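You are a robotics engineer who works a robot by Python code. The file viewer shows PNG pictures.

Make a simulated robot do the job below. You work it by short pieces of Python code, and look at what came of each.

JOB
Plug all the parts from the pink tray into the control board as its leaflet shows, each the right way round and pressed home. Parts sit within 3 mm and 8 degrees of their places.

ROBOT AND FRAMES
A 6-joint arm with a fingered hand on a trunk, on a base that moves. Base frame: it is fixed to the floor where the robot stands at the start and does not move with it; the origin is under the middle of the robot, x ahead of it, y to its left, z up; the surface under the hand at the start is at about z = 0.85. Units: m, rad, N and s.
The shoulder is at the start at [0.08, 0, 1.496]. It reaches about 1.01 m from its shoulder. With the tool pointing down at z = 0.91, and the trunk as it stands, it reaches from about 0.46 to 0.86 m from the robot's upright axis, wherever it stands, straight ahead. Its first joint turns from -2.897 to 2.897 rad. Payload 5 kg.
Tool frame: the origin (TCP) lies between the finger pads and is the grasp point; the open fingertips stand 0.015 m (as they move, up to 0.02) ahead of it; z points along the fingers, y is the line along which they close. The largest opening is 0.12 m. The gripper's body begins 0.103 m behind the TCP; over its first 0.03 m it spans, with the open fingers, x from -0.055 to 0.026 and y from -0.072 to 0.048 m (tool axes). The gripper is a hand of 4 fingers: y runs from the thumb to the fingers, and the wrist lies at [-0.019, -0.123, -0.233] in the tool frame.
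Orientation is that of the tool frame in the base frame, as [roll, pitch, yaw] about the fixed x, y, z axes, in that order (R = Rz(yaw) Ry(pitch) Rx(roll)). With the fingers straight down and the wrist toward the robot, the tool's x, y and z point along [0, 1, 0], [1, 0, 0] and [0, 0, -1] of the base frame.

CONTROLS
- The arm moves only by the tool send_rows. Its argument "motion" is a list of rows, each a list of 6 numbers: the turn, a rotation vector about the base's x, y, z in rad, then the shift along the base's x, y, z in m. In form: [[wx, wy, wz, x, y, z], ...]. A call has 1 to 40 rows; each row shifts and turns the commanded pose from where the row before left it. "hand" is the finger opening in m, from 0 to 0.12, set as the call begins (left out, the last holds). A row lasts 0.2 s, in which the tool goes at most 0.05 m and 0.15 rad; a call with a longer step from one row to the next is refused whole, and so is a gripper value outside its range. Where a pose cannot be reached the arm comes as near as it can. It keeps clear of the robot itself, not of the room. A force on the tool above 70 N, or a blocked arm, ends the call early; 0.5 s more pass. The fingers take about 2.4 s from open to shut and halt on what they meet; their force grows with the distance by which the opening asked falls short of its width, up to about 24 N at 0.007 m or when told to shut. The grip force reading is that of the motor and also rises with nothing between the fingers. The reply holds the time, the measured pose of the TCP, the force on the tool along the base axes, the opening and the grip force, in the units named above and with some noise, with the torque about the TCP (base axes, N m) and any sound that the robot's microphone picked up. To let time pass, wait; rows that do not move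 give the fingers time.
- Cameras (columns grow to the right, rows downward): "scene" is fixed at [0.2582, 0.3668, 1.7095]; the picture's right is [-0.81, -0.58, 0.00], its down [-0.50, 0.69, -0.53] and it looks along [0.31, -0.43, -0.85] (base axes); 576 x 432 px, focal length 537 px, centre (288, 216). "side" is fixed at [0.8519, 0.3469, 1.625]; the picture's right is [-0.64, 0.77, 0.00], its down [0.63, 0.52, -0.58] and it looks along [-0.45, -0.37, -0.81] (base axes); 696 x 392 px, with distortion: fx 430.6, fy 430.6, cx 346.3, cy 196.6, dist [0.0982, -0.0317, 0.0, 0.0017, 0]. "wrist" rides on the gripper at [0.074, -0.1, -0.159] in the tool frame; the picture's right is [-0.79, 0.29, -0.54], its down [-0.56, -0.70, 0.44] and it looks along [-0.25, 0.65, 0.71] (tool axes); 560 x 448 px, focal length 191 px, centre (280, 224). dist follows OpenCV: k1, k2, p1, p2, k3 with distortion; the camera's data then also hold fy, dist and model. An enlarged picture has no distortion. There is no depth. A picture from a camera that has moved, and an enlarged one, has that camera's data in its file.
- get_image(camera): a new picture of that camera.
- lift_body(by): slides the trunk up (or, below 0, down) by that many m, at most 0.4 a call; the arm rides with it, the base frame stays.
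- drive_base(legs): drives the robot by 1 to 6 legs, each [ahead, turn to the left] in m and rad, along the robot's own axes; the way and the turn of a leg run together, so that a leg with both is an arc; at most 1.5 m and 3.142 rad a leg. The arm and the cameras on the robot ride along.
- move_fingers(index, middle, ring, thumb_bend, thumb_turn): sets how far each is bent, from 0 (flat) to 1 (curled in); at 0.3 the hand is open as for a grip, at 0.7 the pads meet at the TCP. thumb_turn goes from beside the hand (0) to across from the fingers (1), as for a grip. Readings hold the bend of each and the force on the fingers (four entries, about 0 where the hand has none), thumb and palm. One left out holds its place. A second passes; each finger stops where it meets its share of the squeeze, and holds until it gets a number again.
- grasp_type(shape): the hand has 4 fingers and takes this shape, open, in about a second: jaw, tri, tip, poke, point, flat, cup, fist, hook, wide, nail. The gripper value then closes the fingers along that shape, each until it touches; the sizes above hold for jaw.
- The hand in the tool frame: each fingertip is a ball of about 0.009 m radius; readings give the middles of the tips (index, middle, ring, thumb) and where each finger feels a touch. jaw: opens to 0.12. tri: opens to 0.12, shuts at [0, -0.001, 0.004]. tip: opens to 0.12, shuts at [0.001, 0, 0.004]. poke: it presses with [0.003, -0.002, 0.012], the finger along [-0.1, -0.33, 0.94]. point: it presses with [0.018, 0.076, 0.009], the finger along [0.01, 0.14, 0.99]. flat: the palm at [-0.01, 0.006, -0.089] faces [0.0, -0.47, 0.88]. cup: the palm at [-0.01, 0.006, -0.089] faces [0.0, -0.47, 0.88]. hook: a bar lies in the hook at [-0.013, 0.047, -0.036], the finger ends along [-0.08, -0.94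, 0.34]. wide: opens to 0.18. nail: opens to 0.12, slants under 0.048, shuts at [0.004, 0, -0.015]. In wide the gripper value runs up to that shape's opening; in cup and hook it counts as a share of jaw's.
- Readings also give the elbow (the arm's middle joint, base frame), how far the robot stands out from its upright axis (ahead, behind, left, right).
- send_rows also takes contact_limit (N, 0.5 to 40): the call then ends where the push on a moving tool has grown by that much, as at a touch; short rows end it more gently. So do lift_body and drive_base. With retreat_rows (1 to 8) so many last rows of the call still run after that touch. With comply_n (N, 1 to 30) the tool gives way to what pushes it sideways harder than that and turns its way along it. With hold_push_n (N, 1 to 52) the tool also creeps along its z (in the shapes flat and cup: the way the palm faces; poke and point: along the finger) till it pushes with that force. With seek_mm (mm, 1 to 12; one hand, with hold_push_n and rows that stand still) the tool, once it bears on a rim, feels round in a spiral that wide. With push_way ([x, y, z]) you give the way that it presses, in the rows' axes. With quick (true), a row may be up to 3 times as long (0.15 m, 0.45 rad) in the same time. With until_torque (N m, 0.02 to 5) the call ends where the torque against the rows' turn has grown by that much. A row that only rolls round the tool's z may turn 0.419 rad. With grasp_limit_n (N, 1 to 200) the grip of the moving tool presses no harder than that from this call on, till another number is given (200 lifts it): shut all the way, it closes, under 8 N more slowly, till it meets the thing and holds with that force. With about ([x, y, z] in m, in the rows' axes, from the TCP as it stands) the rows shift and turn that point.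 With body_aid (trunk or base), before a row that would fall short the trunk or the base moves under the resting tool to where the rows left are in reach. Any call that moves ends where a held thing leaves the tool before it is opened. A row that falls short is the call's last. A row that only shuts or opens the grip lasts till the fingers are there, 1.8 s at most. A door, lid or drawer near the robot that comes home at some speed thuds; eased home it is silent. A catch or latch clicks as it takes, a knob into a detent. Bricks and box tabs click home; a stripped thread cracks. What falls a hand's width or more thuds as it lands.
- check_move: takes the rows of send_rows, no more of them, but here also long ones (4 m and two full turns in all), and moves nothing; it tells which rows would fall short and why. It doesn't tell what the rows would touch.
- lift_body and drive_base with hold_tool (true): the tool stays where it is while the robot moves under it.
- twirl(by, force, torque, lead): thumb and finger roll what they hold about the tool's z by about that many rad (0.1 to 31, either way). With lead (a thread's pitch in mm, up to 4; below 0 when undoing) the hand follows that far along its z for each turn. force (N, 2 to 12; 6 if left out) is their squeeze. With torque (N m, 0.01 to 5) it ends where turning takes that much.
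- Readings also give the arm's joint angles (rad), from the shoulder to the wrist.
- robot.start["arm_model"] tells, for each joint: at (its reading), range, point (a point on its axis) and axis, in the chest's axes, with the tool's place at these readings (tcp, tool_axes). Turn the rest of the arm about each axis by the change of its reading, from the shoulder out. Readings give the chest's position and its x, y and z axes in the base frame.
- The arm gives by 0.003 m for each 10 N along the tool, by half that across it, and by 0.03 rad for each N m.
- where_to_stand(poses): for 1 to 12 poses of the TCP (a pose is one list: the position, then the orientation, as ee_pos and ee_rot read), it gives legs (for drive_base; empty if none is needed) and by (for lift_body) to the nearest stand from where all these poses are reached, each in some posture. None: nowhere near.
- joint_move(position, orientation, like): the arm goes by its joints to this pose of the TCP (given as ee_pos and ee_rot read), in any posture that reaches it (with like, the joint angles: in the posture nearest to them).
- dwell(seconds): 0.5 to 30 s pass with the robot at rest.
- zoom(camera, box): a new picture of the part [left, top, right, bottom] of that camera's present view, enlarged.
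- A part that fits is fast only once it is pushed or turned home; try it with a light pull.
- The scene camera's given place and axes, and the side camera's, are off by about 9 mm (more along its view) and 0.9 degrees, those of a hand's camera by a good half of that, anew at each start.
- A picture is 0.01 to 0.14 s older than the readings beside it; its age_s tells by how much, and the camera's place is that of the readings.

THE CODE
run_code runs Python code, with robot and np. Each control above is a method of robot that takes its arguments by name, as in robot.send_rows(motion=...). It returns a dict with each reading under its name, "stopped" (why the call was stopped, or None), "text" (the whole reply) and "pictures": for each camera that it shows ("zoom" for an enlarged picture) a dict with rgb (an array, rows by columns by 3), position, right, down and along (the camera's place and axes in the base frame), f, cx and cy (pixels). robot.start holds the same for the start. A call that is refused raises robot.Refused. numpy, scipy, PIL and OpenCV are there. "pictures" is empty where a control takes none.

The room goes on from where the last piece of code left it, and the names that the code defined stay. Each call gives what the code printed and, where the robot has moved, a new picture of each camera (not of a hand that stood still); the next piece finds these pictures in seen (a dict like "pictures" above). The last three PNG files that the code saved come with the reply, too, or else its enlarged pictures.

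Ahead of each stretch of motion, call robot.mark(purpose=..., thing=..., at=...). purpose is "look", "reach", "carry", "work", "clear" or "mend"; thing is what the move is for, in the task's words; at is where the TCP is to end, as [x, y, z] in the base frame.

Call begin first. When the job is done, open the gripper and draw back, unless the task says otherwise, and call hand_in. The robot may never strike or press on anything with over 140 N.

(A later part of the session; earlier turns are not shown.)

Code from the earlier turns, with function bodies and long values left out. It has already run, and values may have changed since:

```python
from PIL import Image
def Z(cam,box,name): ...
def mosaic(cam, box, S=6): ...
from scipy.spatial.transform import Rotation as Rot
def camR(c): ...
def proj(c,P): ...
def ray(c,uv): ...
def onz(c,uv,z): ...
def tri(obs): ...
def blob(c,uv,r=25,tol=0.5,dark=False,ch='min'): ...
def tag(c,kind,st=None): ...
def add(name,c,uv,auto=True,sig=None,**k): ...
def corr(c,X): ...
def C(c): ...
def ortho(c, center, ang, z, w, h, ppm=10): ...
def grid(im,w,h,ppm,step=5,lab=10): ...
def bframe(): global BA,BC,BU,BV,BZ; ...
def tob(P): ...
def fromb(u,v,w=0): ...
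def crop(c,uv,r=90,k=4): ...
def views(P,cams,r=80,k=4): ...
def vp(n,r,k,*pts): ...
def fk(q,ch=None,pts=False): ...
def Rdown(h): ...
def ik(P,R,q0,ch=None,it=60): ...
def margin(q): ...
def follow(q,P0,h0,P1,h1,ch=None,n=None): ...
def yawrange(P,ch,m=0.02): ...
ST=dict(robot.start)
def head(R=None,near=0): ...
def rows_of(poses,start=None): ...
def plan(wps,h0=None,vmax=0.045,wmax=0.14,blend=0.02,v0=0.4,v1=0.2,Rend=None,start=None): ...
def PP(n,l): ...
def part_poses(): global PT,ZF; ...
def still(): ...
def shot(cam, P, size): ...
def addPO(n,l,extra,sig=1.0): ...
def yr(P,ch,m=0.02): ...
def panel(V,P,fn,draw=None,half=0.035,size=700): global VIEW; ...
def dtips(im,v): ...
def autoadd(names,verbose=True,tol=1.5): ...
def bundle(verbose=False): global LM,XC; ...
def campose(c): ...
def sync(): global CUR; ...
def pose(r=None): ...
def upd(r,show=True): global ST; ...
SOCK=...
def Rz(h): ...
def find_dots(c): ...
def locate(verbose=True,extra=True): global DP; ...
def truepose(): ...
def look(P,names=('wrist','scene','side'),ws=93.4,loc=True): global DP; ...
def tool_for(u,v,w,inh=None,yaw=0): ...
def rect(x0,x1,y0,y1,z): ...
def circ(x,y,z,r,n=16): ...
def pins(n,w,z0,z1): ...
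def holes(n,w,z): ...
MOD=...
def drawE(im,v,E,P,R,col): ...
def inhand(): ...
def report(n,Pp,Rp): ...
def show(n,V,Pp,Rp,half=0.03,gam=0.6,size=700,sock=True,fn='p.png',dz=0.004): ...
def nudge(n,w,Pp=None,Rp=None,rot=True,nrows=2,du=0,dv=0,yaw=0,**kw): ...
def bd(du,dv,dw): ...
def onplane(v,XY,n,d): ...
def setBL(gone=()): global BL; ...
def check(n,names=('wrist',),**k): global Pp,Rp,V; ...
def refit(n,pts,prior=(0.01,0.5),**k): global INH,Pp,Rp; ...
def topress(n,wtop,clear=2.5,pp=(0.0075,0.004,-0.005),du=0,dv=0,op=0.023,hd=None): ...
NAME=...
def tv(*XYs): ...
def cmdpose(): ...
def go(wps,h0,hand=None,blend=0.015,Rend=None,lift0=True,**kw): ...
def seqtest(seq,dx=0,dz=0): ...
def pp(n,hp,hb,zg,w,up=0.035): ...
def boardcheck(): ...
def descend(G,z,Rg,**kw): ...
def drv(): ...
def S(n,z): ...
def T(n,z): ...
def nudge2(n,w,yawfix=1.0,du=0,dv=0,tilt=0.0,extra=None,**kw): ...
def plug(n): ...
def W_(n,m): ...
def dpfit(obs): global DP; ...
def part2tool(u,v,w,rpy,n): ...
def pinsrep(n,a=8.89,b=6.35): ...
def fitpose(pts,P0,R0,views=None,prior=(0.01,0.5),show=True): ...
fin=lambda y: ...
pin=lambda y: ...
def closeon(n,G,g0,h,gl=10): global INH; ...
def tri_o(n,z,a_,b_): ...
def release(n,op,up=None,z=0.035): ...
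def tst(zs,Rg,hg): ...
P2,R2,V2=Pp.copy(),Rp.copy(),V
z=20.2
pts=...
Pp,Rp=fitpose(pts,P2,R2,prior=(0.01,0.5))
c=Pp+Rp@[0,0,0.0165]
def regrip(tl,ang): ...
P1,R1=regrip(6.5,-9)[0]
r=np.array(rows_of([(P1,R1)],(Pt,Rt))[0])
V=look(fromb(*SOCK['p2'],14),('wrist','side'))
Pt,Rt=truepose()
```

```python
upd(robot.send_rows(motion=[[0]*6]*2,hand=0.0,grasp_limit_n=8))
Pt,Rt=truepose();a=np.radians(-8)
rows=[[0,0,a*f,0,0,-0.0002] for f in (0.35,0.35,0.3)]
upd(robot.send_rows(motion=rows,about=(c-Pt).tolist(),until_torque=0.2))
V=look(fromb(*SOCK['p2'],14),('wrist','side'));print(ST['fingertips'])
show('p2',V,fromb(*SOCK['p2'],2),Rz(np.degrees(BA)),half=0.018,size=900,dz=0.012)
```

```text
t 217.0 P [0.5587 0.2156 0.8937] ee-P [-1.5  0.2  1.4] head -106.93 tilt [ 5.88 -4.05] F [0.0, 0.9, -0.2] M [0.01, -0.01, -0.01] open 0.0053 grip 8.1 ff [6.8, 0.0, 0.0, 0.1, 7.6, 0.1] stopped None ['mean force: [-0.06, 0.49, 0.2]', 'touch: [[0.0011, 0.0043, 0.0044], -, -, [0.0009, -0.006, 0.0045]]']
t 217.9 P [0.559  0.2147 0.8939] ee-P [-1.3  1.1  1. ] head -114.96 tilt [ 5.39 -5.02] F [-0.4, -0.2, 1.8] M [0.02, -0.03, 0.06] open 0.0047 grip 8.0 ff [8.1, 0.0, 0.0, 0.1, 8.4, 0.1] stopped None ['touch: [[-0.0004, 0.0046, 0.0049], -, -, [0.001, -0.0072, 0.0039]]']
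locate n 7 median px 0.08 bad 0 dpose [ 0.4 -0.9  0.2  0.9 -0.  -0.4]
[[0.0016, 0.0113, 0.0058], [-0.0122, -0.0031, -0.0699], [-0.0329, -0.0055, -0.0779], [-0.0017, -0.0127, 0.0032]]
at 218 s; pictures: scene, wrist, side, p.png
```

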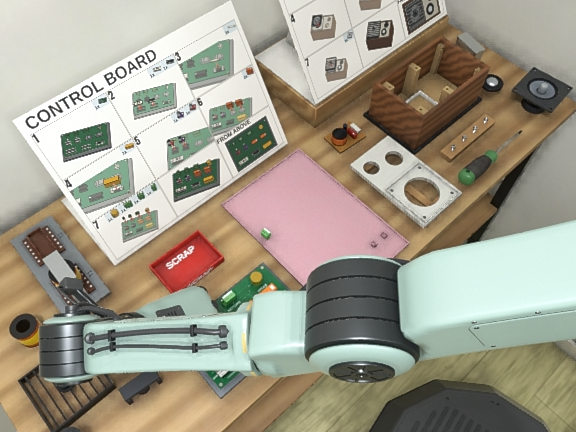

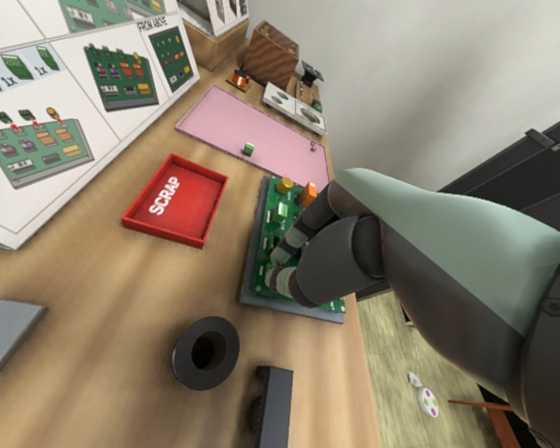

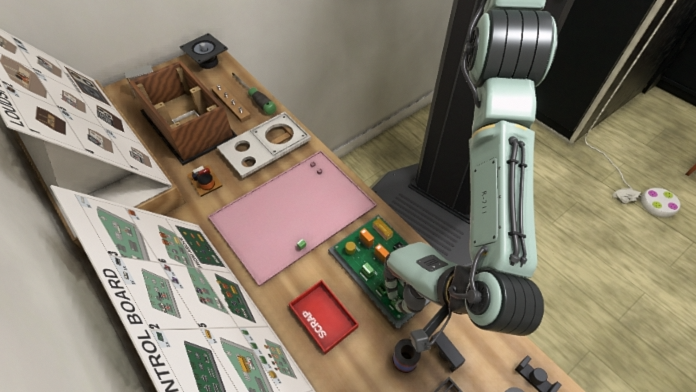

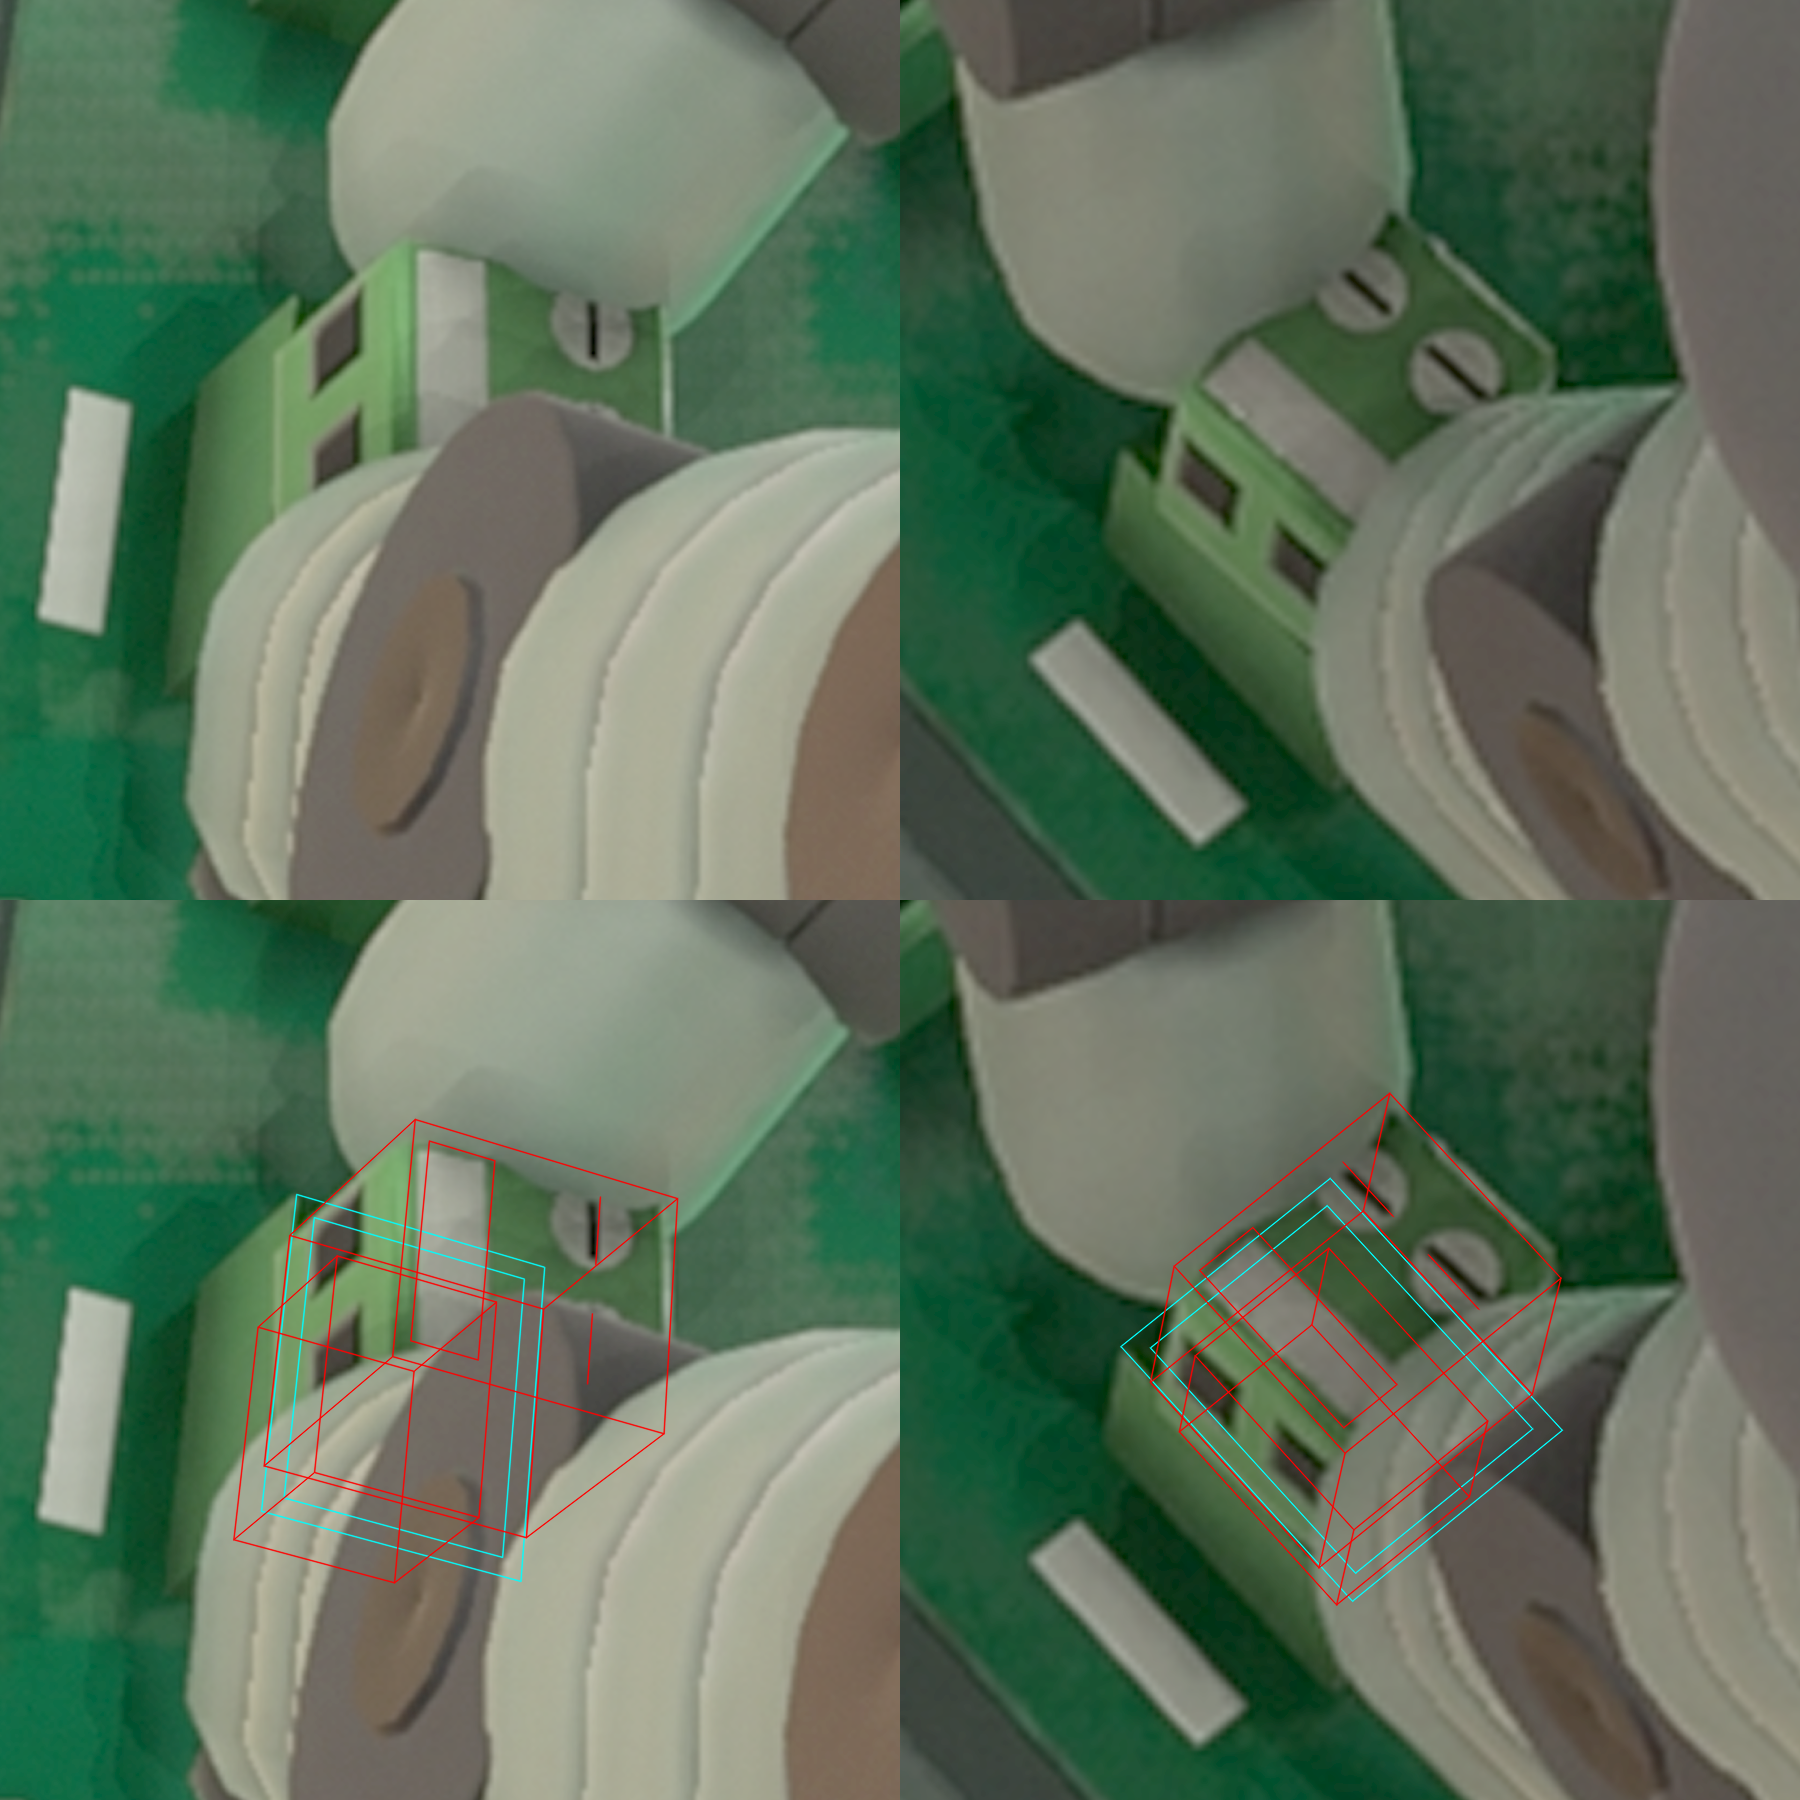

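```python
z=20.2
pts=[((2.54,-2.35,z),(593,329)),((4.28,5.25,20.1),(418,250)),((4.28,2.35,20.1),(486,265)),((-4.28,5.25,20.1),(4.28,5.25,20.1),(419,440)),((-4.28,2.35,20.1),(4.28,2.35,20.1),(487,400)),
((2.54,-2.35,z),(1366,291)),((-2.54,-2.35,z),(1457,373)),((4.28,2.35,20.1),(1250,338)),((4.28,5.25,20.1),(1202,385)),((-4.28,5.25,20.1),(4.28,5.25,20.1),(1345,517)),((-4.28,2.35,20.1),(4.28,2.35,20.1),(1385,462)),
((4.9,5.9,8.3),(277,352)),((4.9,5.9,8.3),(-4.9,5.9,8.3),(277,510)),((4.9,5.9,8.3),(1160,508)),((4.9,5.9,8.3),(-4.9,5.9,8.3),(1305,642))]
P3,R3=fitpose(pts,Pp,Rp,prior=(0.01,0.5));report('p2',P3,R3)
print(list(MOD),list(SOCK))
ims=[]
for nn in [k for k in SOCK if k in MOD]:
    print(nn,np.array(MOD[nn]).reshape(-1,3).min(0).round(1),np.array(MOD[nn]).reshape(-1,3).max(0).round(1))
```

```text
fit P [0.5619 0.2147 0.8733] rpy [  0.8   1.6 -96.9] res [0, -1, 2, 1, 0, 0, -1, 0, -4, 0, -2, 3, 1, 0, 0, 0, 0, 0, 2, 1, -1, 0, -1, 0]
p2 du,dv,w (mm) [-0.65  0.23  2.05] roll,pitch,yaw [0.8 1.6 4.6]
['ctl', 'rom', 'fuse', 'cover', 'red', 'pur', 'p2', 'p3', 'p4', 'knob', 'rel1', 'rel2'] ['ctl', 'rom', 'fuse', 'cover', 'red', 'pur', 'rel1', 'rel2', 'p2', 'p3', 'p4', 'knob']
ctl [-21.6  -9.    0. ] [21.6  9.  11.7]
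rom [-18.3  -7.6   0. ] [18.3  7.6  8.3]
fuse [-16.   -3.2  -3.2] [16.   3.2  3.2]
cover [-21.3  -8.3   0. ] [21.3  8.3 17. ]
red [-10.2  -7.6   0. ] [10.2  7.6 21.2]
pur [-10.2  -7.6   0. ] [10.2  7.6 21.2]
rel1 [-14.   -6.2   0. ] [14.   6.2 30.5]
rel2 [-14.   -6.2   0. ] [14.   6.2 30.5]
p2 [-5.1 -5.9  0. ] [ 5.1  5.9 20.2]
p3 [-7.6 -5.9  0. ] [ 7.6  5.9 20.2]
p4 [-10.2  -5.9   0. ] [10.2  5.9 20.2]
knob [-10. -10.   0.] [10.  10.  15.9]
at 218 s; pictures: none, as the robot has not moved
```

```python
out=[]
for nn,w,hf,dz in (('rel1',2.9,0.026,0.018),('rel2',2.9,0.026,0.018)):
    Vx=look(fromb(*SOCK[nn],w)+[0,0,dz],('side','scene'),loc=False)
    show(nn,Vx,fromb(*SOCK[nn],w),Rz(np.degrees(BA)),half=hf,size=500,dz=dz,sock=False,fn='t.png');out.append(np.array(Image.open('t.png')))
Image.fromarray(np.hstack(out)).save('p.png')
import os;os.remove('t.png')
```

```text
at 218 s; pictures: p.png
```

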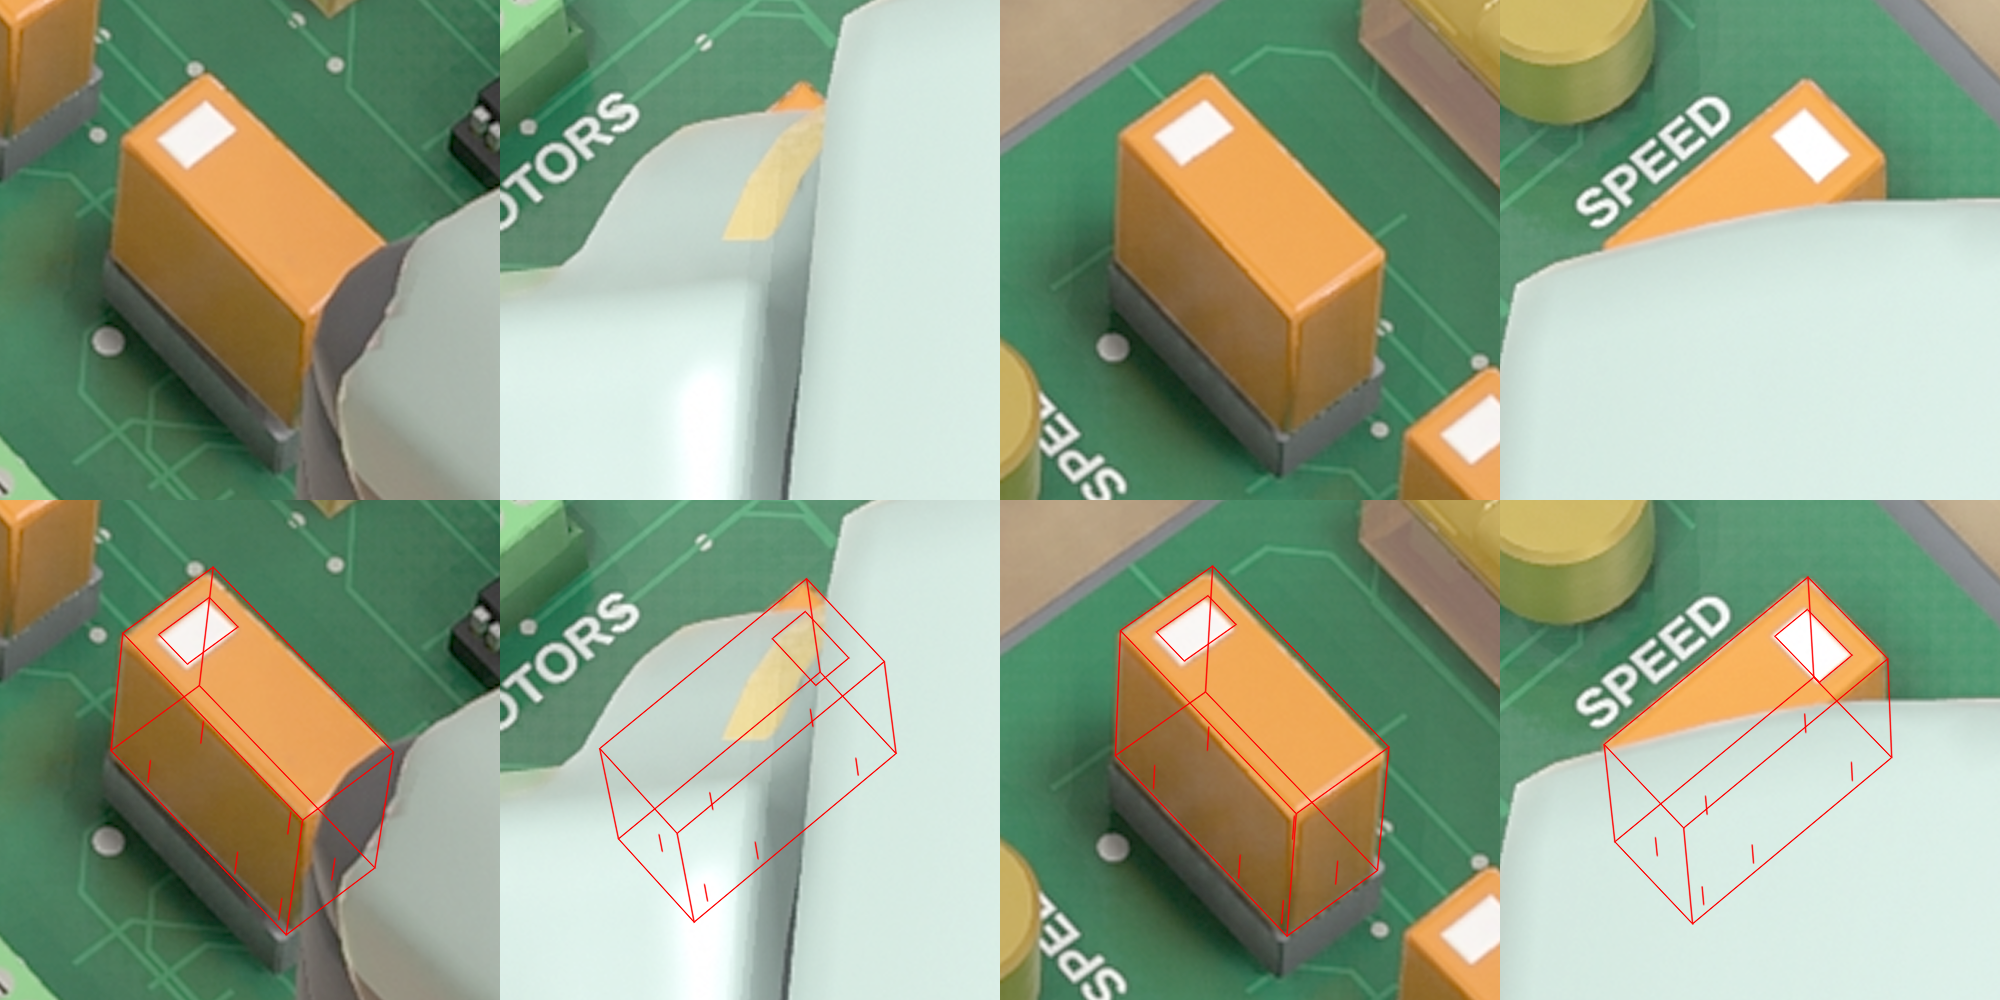

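```python
Pt,Rt=truepose()
wv=np.array([0,0,np.radians(-6)])+Rt[:,1]*np.radians(2.0)
ps=[(c+Rot.from_rotvec(wv*f).as_matrix()@(Pt-c),Rot.from_rotvec(wv*f).as_matrix()@Rt) for f in (0.35,0.7,1)]
rows=rows_of(ps,(Pt,Rt));t=robot.check_move(motion=rows)['text'].split('\n')[0];print(t,np.degrees(ps[-1][1][:2,2]))
if 'every row' in t:
    upd(robot.send_rows(motion=rows,until_torque=0.15))
    V=look(fromb(*SOCK['p2'],14),('wrist','side'));print(ST['fingertips'])
    show('p2',V,fromb(*SOCK['p2'],2),Rz(np.degrees(BA)),half=0.018,size=900,dz=0.012)
```

```text
every row is in reach [ 6.6418 -6.4573]
t 218.7 P [0.5588 0.2146 0.8941] ee-P [-1.2  0.9  0.2] head -119.12 tilt [ 6.37 -5.77] F [-0.3, 1.2, 2.1] M [0.03, -0.01, -0.01] open 0.0048 grip 8.4 ff [7.4, 0.0, 0.0, 0.0, 8.9, 0.0] stopped None ['touch: [[0.0006, 0.0051, 0.0041], -, -, [0.0015, -0.0062, 0.0035]]']
locate n 7 median px 0.13 bad 0 dpose [ 1.3  0.  -0.9 -0.2  0.5 -0.5]
[[0.003, 0.0107, 0.005], [-0.0122, -0.0031, -0.0699], [-0.0334, -0.0048, -0.0778], [0.0003, -0.0145, 0.004]]
at 219 s; pictures: scene, wrist, side, p.png
```

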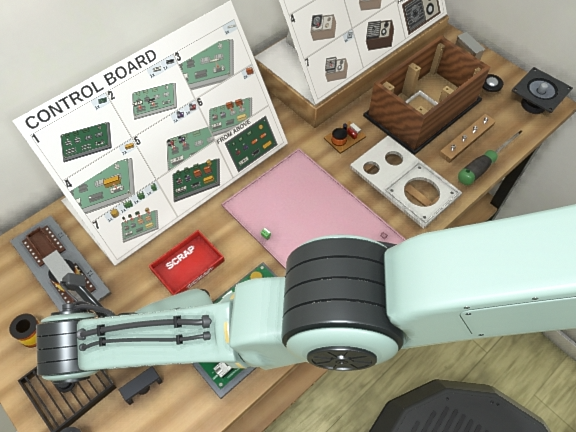

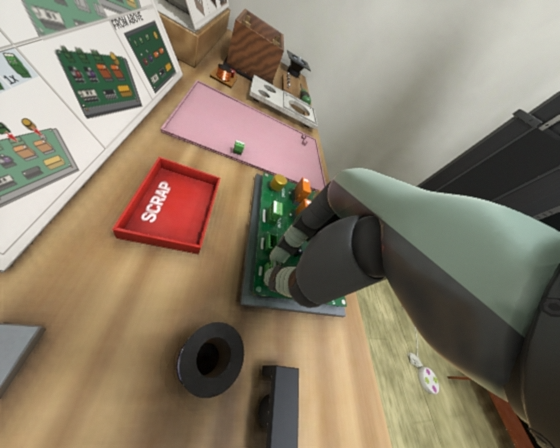

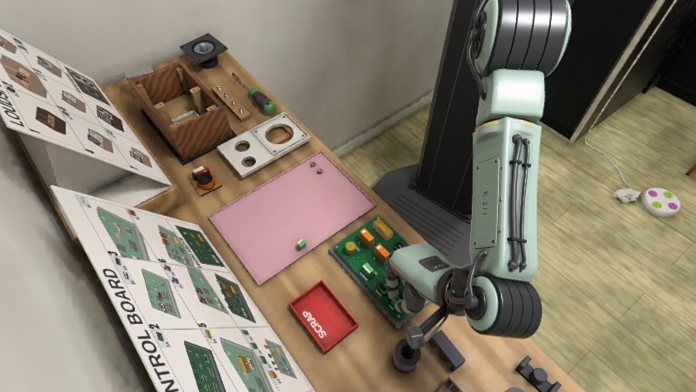

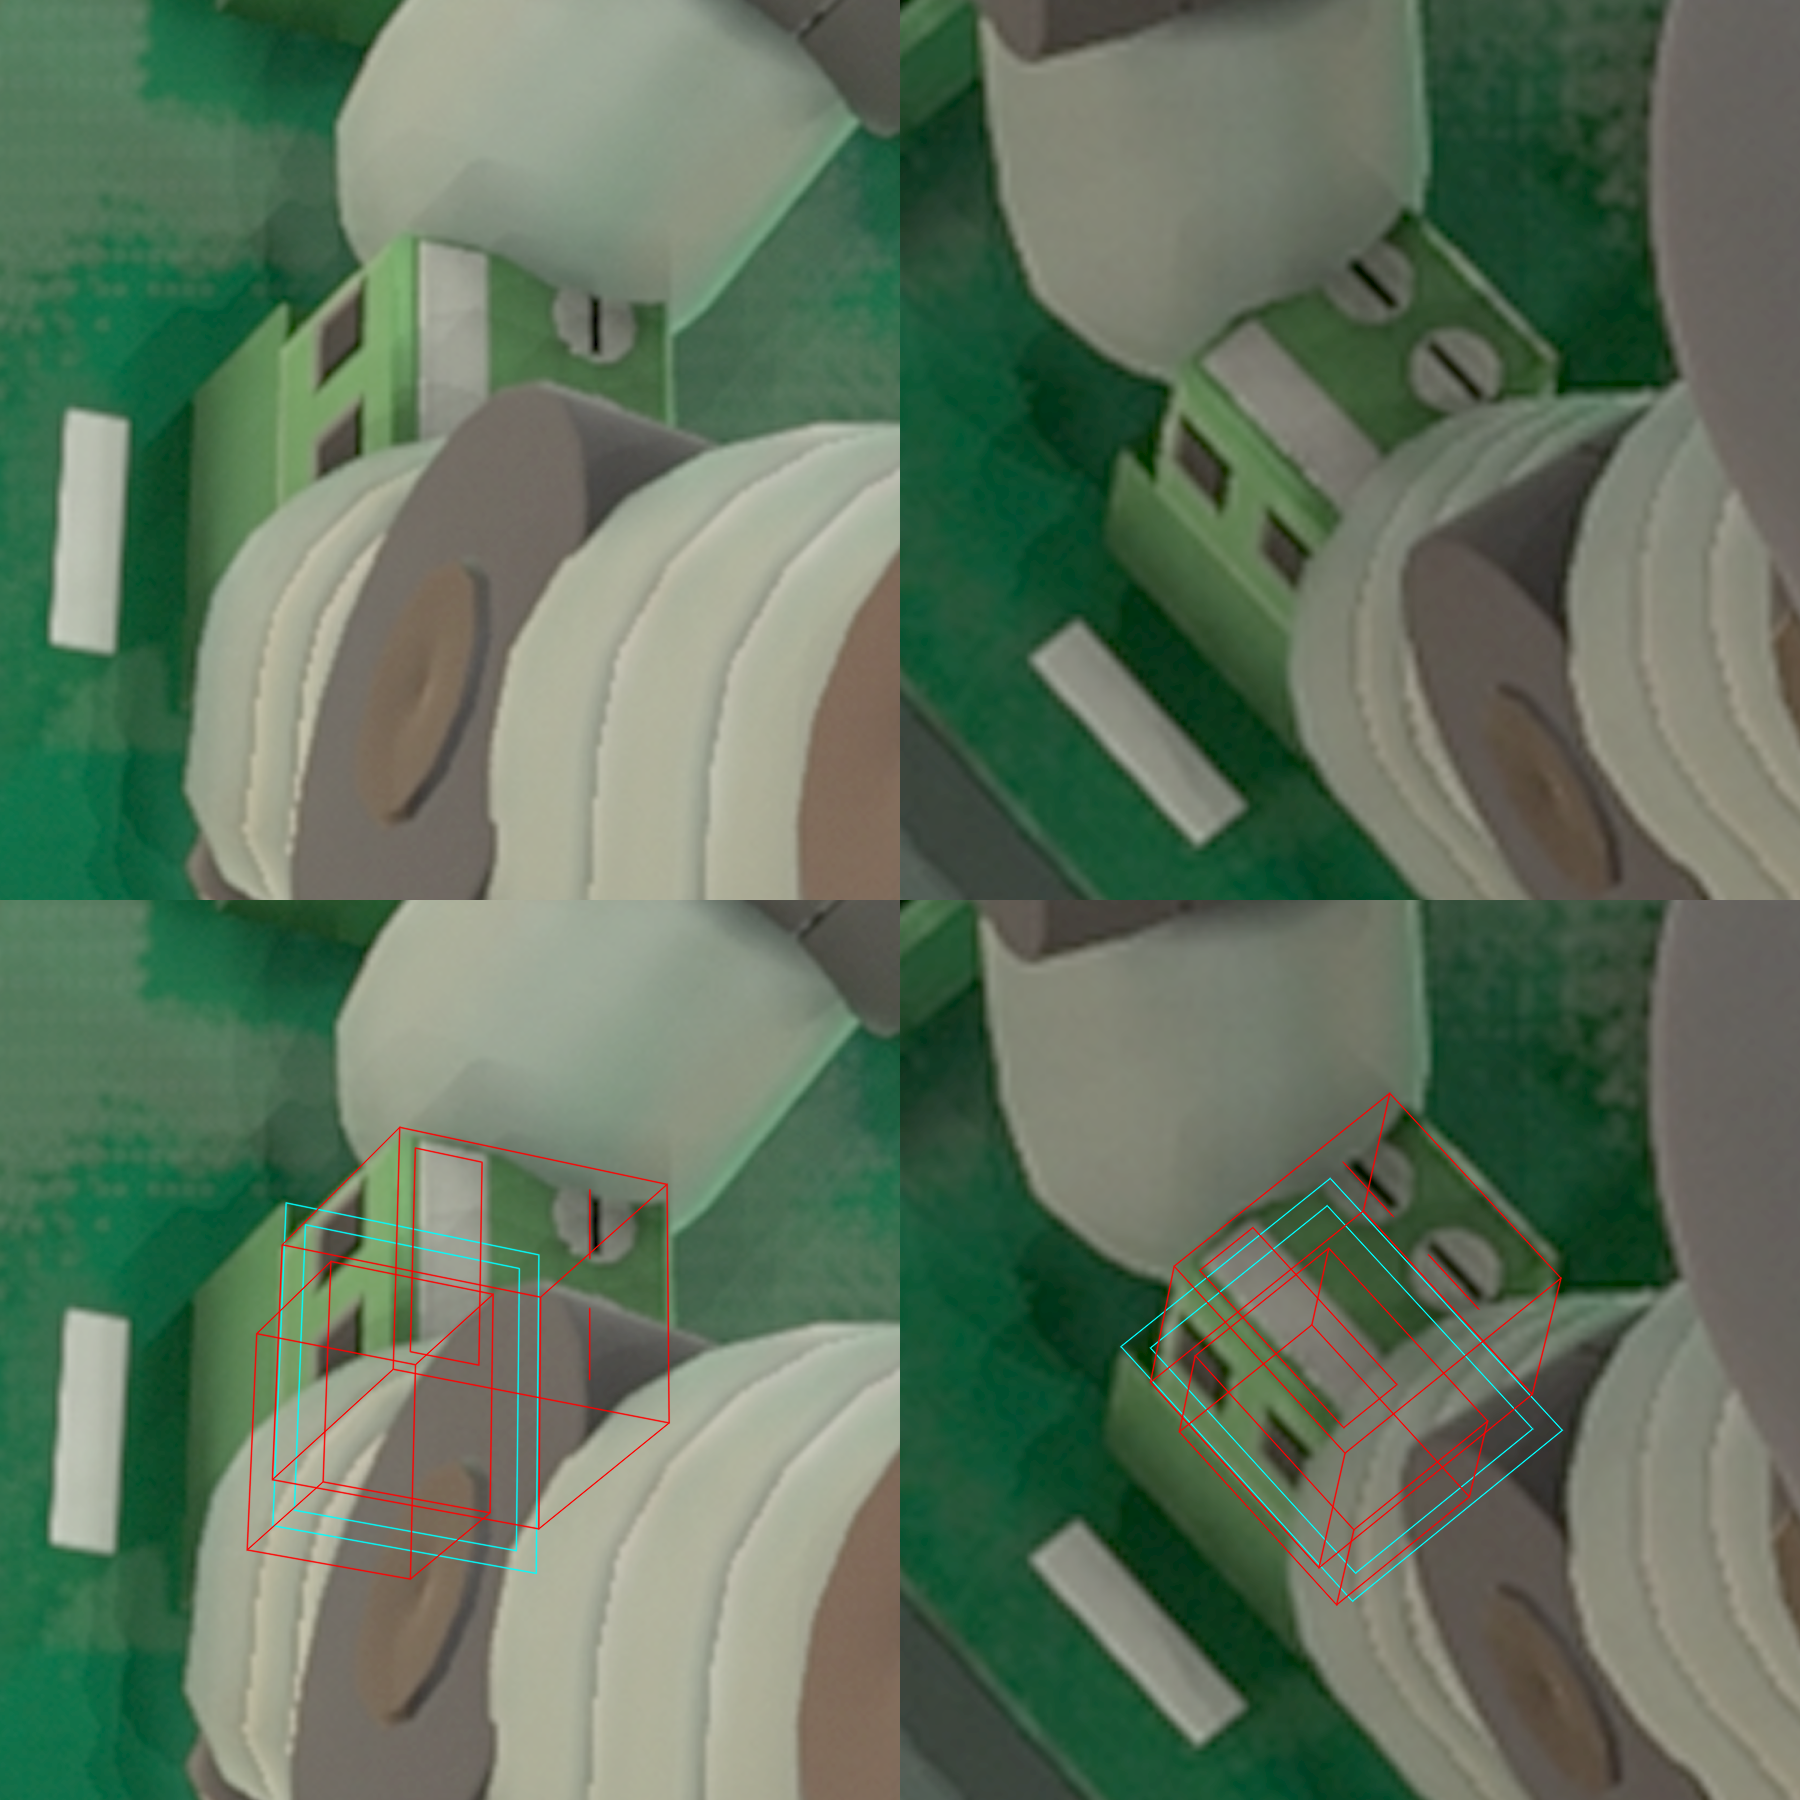

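```python
rows=[bd(0,0,-2),bd(0,0,-1.5),bd(0,0,-1.0)]
t=robot.check_move(motion=rows)['text'].split('\n')[0];print(t)
robot.mark(purpose='work',thing=NAME['p2'],at=(truepose()[0]-[0,0,0.002]).tolist())
if 'every row' in t: upd(robot.send_rows(motion=rows,contact_limit=10))
else: upd(robot.lift_body(by=-0.005,contact_limit=10))
V=look(fromb(*SOCK['p2'],14),('wrist','side'));print(ST['fingertips'])
show('p2',V,fromb(*SOCK['p2'],2),Rz(np.degrees(BA)),half=0.018,size=900,dz=0.012)
```

```text
every row is in reach
t 219.6 P [0.5569 0.2139 0.8936] ee-P [ 0.4  1.1 -0.3] head -119.11 tilt [ 6.49 -5.66] F [2.3, 2.3, 6.2] M [0.01, -0.02, -0.01] open 0.0053 grip 7.8 ff [7.5, 0.0, 0.1, 0.0, 10.7, 0.1] stopped None ['touch: [[0.0022, 0.0042, 0.0036], -, -, [0.0022, -0.007, 0.0038]]']
locate n 7 median px 0.19 bad 1 dpose [ 2.  -0.1 -1.2  1.1  1.  -0.6]
[[0.0033, 0.0099, 0.0053], [-0.0122, -0.0031, -0.0699], [-0.0334, -0.0048, -0.0778], [0.0003, -0.0145, 0.004]]
at 220 s; pictures: scene, wrist, side, p.png
```

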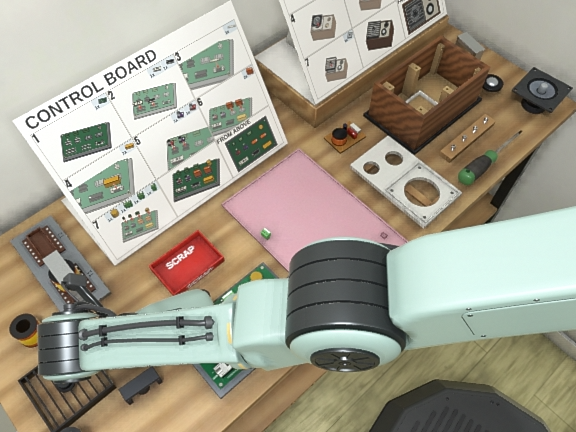

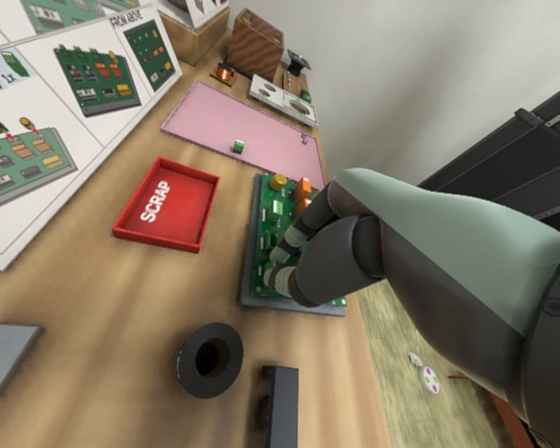

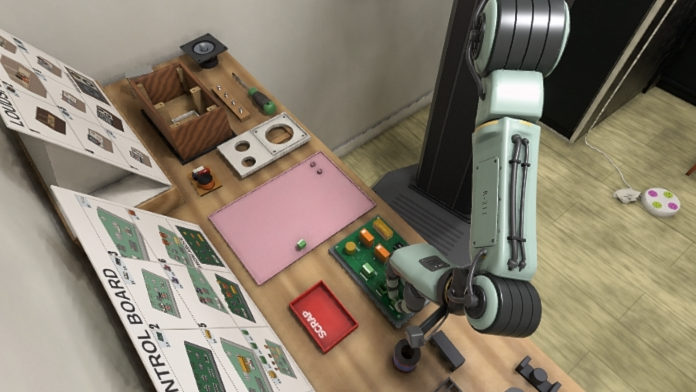

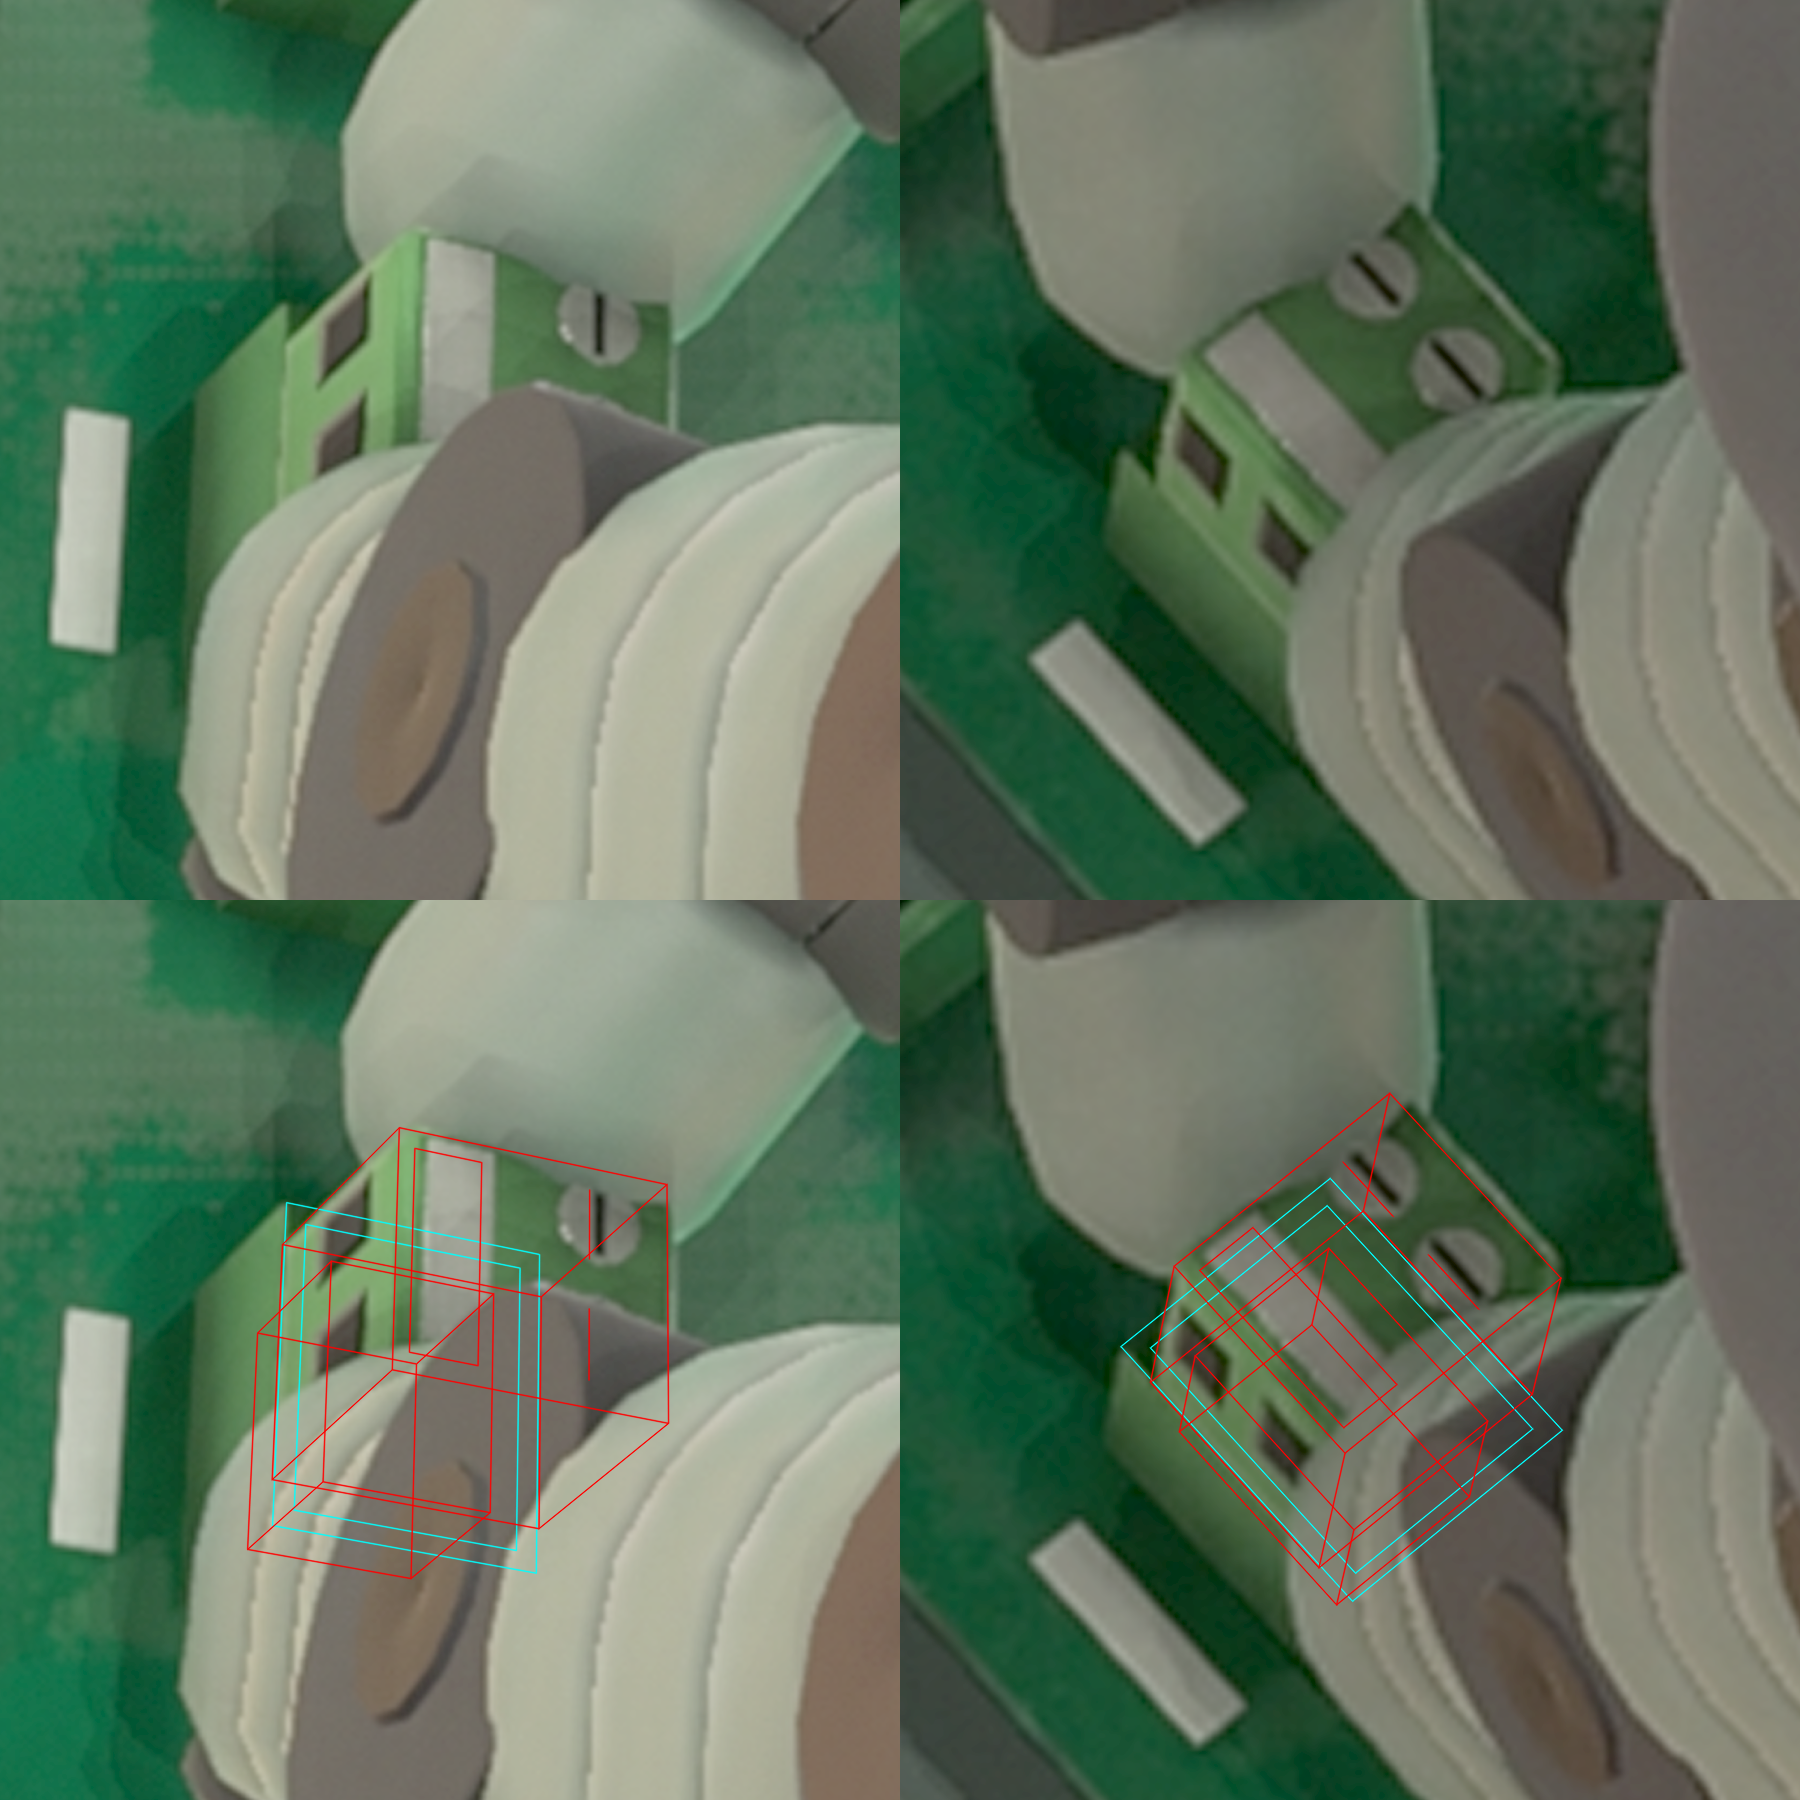

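```python
release('p2',0.017)
V=look(fromb(*SOCK['p2'],14),('wrist','side'));show('p2',V,fromb(*SOCK['p2'],2),Rz(np.degrees(BA)),half=0.018,size=900,dz=0.012);print(tob(truepose()[0]))
```

```text
t 220.9 P [0.5578 0.214  0.8952] ee-P [-2.3 -0.4 -0.7] head -119.19 tilt [ 6.28 -5.72] F [-0.4, 0.0, 0.7] M [0.02, 0.01, 0.0] open 0.0172 grip 0.0 ff [0.1, 0.1, 0.0, 0.0, 0.1, 0.1] stopped None []
locate n 6 median px 0.32 bad 0 dpose [-2.   2.7  0.9 -0.7 -0.1 -1.7]
[-68.9319  39.7686  22.1928]
at 221 s; pictures: scene, wrist, side, p.png
```

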